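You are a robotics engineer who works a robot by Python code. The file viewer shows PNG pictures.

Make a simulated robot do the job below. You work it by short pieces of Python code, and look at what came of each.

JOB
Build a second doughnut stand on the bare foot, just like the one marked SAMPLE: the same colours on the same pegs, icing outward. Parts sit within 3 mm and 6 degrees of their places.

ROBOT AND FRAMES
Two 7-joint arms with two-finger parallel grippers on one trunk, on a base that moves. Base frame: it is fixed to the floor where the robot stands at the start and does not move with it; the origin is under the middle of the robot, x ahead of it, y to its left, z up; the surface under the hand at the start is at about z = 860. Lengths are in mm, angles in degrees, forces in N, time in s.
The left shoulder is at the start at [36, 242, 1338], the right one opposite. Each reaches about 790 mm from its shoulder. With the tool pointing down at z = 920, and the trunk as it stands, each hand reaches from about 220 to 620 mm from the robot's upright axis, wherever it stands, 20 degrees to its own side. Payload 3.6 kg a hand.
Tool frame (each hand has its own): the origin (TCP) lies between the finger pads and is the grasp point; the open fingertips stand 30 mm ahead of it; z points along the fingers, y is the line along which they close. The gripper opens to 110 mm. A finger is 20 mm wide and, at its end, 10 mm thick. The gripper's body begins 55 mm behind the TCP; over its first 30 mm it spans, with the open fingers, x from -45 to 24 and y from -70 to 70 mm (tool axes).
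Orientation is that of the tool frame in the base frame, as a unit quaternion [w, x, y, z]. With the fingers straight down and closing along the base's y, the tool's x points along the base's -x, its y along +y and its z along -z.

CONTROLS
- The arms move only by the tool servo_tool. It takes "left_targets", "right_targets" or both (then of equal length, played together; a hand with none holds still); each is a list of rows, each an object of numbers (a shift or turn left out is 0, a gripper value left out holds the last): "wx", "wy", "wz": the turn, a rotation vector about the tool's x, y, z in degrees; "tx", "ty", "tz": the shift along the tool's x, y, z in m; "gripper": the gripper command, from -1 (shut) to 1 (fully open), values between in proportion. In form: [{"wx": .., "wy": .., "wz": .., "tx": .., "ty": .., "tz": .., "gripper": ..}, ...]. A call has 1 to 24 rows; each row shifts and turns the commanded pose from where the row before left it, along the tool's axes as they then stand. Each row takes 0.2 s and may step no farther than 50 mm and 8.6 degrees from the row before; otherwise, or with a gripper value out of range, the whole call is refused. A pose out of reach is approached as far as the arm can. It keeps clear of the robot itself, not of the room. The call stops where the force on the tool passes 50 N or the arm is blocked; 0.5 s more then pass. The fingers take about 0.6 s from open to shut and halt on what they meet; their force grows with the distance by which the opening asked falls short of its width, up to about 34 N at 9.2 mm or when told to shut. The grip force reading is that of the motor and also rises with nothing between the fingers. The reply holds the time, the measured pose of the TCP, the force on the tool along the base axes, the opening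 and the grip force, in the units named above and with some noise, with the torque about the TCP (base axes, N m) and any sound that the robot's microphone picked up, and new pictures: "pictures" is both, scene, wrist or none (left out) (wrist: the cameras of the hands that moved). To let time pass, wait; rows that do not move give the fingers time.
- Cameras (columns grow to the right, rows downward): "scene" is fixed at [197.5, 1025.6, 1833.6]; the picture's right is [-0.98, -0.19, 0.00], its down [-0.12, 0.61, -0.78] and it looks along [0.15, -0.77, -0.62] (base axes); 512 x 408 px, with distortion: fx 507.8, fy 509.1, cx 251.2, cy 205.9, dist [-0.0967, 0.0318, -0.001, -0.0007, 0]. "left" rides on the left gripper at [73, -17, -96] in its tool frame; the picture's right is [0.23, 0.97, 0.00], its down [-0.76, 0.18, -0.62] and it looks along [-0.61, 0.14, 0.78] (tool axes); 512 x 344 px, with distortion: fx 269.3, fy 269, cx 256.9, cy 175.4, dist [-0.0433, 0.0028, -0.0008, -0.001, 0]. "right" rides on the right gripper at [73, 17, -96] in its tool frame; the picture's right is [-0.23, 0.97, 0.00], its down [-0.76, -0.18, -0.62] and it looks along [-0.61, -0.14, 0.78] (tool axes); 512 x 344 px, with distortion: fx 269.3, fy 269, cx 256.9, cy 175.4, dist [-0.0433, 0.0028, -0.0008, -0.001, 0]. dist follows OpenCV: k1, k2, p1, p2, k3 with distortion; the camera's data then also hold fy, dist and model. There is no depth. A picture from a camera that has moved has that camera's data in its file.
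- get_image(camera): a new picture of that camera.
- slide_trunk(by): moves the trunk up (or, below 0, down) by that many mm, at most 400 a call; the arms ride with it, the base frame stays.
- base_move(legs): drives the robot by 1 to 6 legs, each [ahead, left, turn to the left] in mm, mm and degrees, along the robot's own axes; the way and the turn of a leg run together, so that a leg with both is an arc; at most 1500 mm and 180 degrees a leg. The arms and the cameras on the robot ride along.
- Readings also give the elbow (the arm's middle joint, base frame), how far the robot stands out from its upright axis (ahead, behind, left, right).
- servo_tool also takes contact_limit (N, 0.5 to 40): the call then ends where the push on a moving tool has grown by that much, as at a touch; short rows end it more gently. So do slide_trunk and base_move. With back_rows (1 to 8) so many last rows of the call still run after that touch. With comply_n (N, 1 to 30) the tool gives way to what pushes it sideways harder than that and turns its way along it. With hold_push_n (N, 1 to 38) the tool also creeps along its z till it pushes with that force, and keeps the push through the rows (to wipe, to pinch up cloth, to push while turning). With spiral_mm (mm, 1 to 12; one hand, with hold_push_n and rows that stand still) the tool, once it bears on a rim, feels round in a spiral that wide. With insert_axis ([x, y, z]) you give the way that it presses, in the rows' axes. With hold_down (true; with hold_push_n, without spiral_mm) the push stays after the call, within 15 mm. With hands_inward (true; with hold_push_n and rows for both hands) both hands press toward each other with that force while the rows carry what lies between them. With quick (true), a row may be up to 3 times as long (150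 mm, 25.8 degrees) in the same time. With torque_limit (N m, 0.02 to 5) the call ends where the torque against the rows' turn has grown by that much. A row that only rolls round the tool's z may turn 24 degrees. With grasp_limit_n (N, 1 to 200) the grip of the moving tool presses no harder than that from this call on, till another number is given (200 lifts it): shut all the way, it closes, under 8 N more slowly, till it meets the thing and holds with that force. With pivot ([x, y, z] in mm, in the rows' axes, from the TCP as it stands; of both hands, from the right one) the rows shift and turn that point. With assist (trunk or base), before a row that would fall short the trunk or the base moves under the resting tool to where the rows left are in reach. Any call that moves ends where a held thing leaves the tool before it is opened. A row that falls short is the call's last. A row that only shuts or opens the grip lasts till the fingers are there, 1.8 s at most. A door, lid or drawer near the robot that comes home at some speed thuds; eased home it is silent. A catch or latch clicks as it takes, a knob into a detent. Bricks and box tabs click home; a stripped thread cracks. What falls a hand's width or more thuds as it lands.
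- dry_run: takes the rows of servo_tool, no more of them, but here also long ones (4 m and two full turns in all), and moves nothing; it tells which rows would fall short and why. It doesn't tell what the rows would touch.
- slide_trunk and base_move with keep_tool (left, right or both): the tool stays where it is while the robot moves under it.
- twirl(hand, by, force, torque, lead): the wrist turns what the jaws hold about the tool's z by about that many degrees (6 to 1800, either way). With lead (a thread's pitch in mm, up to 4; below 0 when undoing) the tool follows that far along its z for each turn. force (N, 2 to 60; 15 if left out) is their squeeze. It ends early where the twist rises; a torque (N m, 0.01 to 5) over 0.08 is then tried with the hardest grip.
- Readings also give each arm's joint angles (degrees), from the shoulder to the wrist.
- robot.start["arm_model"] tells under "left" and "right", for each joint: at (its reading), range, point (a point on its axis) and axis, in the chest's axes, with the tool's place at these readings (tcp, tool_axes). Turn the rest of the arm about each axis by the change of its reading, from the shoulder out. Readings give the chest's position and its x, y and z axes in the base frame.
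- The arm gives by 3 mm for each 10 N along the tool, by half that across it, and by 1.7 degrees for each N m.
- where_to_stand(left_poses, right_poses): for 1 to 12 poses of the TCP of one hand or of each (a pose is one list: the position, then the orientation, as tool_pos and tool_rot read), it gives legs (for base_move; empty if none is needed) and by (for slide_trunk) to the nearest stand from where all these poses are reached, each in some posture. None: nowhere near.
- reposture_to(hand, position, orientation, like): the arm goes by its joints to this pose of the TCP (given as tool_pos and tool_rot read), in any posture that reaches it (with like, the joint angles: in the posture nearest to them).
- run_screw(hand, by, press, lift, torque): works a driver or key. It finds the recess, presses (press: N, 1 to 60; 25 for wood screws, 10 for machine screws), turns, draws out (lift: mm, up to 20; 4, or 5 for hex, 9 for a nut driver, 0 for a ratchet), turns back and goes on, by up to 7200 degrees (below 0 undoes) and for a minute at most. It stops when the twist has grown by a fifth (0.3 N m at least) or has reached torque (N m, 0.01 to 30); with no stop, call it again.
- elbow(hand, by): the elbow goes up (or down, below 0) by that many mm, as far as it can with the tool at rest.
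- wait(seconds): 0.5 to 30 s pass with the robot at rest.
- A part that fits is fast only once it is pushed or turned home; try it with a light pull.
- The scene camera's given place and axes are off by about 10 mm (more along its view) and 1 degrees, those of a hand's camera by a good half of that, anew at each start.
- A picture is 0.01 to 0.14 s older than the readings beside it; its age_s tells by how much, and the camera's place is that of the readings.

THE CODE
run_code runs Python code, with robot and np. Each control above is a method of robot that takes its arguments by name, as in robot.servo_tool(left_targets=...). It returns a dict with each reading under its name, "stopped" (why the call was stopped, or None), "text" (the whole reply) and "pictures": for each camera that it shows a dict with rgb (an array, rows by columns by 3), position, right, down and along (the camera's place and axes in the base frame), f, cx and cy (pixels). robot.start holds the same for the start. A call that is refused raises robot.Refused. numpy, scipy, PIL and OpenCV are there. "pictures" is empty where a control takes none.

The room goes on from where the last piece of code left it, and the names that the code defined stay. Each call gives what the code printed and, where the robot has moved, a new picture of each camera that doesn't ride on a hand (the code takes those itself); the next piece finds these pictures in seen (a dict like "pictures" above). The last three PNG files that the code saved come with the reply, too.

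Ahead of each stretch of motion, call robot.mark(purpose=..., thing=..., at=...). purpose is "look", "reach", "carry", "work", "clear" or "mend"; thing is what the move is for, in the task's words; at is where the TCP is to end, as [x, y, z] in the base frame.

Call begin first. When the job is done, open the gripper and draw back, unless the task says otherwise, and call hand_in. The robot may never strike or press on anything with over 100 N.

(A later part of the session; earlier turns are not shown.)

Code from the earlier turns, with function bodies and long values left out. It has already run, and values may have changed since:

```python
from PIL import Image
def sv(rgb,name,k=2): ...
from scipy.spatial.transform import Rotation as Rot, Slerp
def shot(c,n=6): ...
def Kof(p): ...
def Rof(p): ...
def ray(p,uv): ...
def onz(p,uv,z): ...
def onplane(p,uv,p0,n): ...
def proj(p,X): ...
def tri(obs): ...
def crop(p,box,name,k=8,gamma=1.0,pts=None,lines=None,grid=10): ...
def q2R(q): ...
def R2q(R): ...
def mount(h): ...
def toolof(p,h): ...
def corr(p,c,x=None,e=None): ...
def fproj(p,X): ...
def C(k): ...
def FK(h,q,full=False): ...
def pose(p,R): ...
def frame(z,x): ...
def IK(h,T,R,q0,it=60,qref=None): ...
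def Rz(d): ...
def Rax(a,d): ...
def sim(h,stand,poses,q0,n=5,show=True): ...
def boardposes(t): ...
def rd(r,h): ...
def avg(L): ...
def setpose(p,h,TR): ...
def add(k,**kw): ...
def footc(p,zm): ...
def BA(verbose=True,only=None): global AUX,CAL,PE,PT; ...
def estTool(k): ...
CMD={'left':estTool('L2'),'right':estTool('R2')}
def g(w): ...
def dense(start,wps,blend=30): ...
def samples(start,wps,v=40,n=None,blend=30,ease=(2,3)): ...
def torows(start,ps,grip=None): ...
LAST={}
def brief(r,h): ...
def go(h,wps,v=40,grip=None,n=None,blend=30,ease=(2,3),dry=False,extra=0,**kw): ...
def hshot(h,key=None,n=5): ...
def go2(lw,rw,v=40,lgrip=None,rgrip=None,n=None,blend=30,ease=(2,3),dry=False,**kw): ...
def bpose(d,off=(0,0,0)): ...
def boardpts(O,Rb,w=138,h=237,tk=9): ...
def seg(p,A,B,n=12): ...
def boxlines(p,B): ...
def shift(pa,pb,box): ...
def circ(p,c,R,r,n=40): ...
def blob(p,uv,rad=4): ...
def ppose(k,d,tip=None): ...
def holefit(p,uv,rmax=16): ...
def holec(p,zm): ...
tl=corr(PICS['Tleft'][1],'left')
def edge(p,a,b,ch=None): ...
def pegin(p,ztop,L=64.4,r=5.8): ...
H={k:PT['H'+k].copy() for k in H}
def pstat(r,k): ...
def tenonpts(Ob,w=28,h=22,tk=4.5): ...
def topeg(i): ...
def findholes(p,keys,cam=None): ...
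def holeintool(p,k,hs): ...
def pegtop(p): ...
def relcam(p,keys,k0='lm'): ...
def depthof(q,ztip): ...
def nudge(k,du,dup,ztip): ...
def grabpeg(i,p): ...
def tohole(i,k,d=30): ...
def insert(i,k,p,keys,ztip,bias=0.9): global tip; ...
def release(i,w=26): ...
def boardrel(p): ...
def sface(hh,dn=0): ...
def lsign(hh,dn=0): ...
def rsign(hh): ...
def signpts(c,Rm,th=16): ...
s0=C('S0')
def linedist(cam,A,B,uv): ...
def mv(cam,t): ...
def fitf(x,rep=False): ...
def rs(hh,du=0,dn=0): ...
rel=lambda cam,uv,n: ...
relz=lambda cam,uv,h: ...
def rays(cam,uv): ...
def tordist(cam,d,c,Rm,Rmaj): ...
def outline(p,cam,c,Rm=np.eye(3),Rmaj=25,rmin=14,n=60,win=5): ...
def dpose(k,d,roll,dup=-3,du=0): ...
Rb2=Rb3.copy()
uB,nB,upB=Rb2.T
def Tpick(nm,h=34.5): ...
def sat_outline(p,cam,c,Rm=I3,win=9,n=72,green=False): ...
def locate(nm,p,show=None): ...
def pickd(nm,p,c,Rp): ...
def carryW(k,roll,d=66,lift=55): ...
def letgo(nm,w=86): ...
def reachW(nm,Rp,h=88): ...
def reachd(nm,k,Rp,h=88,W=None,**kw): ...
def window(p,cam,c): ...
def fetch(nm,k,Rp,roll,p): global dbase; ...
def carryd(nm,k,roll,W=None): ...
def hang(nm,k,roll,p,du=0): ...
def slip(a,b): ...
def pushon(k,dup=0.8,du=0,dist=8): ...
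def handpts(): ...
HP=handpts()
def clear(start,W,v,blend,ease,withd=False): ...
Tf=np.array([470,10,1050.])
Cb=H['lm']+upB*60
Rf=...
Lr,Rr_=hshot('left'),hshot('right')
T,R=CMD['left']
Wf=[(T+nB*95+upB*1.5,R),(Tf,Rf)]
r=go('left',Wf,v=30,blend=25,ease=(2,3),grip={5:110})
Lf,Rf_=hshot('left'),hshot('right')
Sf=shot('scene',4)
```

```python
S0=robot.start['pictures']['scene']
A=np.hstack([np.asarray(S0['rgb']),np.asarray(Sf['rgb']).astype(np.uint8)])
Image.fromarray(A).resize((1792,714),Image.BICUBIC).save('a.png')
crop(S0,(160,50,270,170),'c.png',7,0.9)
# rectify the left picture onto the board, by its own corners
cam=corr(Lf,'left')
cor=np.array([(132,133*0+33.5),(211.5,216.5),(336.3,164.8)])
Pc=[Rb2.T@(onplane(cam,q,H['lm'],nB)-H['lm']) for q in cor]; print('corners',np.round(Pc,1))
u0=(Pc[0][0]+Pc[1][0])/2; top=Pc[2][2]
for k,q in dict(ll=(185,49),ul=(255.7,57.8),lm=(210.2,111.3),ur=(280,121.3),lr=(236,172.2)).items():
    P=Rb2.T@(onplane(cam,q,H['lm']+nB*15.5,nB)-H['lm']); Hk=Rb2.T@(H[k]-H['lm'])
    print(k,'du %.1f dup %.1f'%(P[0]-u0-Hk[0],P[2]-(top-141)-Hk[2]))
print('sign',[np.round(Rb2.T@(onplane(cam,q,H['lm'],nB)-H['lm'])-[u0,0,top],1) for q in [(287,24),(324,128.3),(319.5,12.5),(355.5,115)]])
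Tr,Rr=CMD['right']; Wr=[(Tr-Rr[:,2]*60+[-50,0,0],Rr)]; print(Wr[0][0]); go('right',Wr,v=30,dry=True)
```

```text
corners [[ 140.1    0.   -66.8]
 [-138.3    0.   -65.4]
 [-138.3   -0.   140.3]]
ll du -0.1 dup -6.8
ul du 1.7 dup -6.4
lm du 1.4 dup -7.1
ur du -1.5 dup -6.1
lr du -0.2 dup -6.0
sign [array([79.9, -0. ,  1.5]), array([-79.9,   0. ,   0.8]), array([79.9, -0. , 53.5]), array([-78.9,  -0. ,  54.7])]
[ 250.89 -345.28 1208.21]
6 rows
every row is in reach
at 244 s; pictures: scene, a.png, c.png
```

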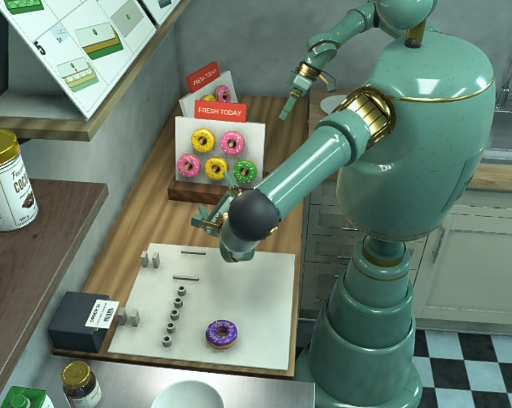

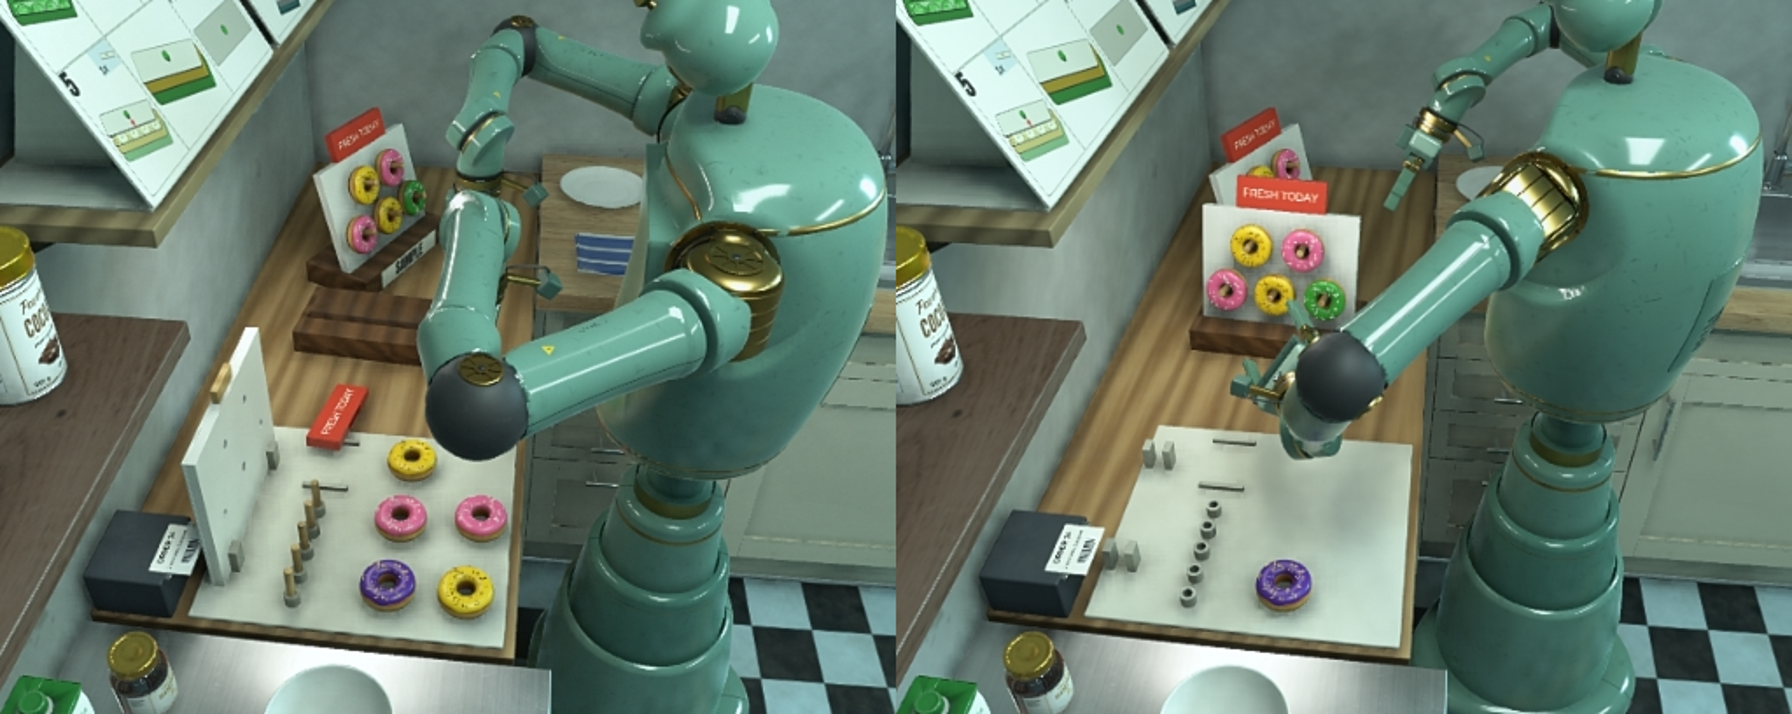

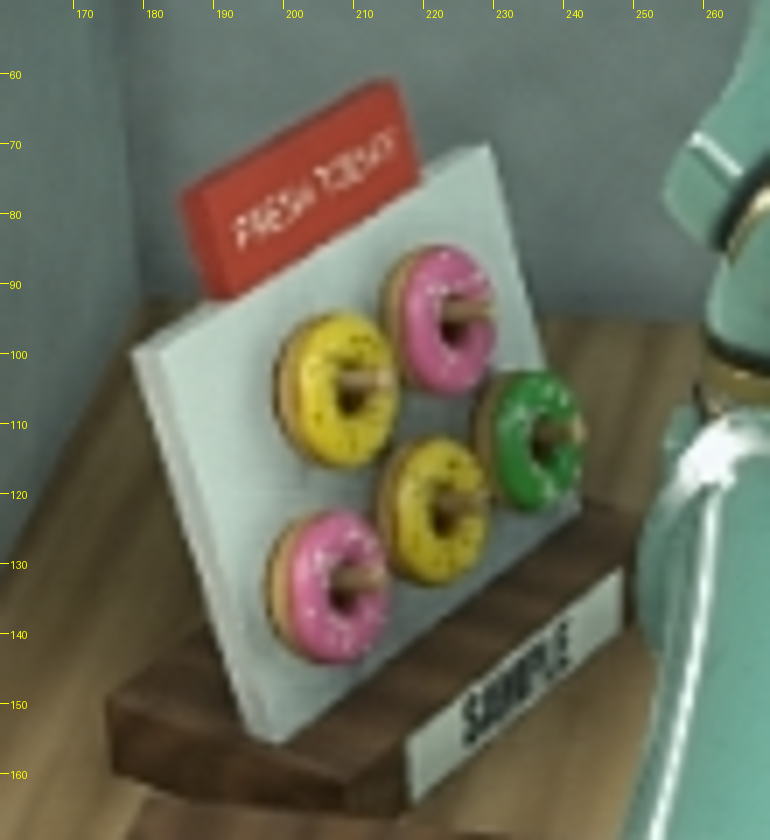

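```python
brief(LAST['r'],'right'); print({k:v for k,v in robot.start.items() if 'elbow' in k})
Tr,Rr=CMD['right']
HPr=HP*[1,-1,1]; Q=Tr+HPr@Rr.T; B=(Q-H['lm'])@Rb2
lo=np.array([-139,-18,-96]);hi=np.array([139,0,141])
print('min dist to board',np.linalg.norm(np.maximum(0,np.maximum(lo-B,B-hi)),axis=1).min())
print('back wall',onz(s0,(260,96),861.6))
```

```text
right t 243.7 stop: None pos [ 324.5 -328.  1155.7] d [-1.94  1.77 -0.48] drot [ 0.11  0.2  -0.13] 
   F [0.1, 0.9, -0.5] M [-0.02, 0.02, 0.01] w 109.8 0.1 q [99.5, 37.8, -101.4, 127.0, -125.6, 65.7, -125.0] elbow [84.8, -614.7, 1366.2] chest [17.3, -121.6, 1339.8]
   >> left joints allow a turn about the tool's z of: [20.0, -330.0]
{'left_elbow': [265.1, 457.6, 1342.5], 'right_elbow': [318.3, -365.6, 1384.4]}
min dist to board 67.24111699008395
back wall [ 515.01 -982.16  861.6 ]
at 244 s; pictures: none, as the robot has not moved
```

```python
Wr=[(Tr+[-55,0,30],Rr)]
robot.mark(purpose='clear',thing='finished doughnut stand',at=Wr[0][0].tolist())
r=go('right',Wr,v=30)
Lf2=hshot('left'); crop(Lf2,(100,0,420,240),'b.png',3.5,1)
d=np.abs(np.asarray(Lf2['rgb'],float)-np.asarray(Lf['rgb'],float))[10:220,130:340]; print(d.mean(), np.percentile(d,99.5))
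```

```text
right t 245.1 stop: None pos [ 270.7 -328.5 1183.4] d [-0.74  1.27 -2.78] drot [ 0.11  0.2  -0.13] 
   F [-0.3, 0.0, -0.7] M [0.03, 0.0, 0.02] w 109.8 0.1 q [103.9, 44.3, -99.3, 139.2, -124.9, 70.1, -121.3] elbow [52.0, -629.6, 1383.8] chest [17.4, -121.6, 1339.8]
   >> right joints allow a turn about the tool's z of: [330.0, -90.0]
left cam-tool minus cmd [ 1.42 -0.35  0.55]
2.3910944822373392 25.600000000000023
at 245 s; pictures: scene, b.png
```

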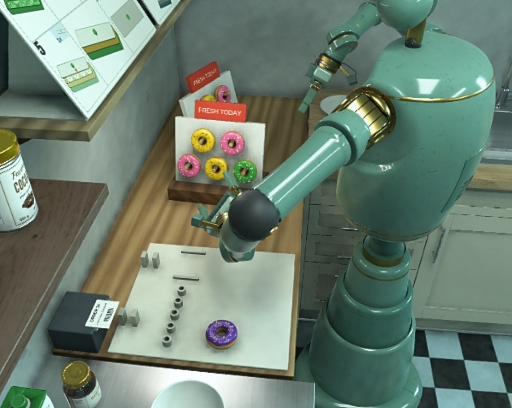

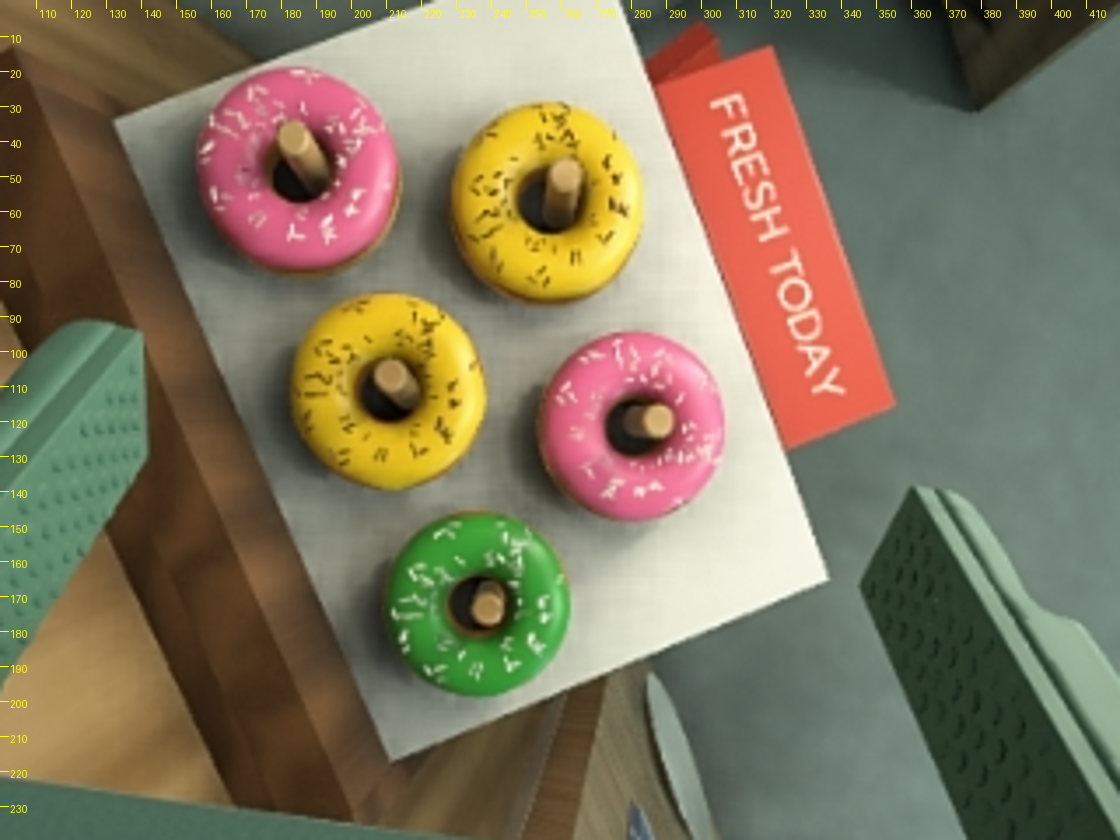

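Request:
hand_in()

```text
Handed in.
```

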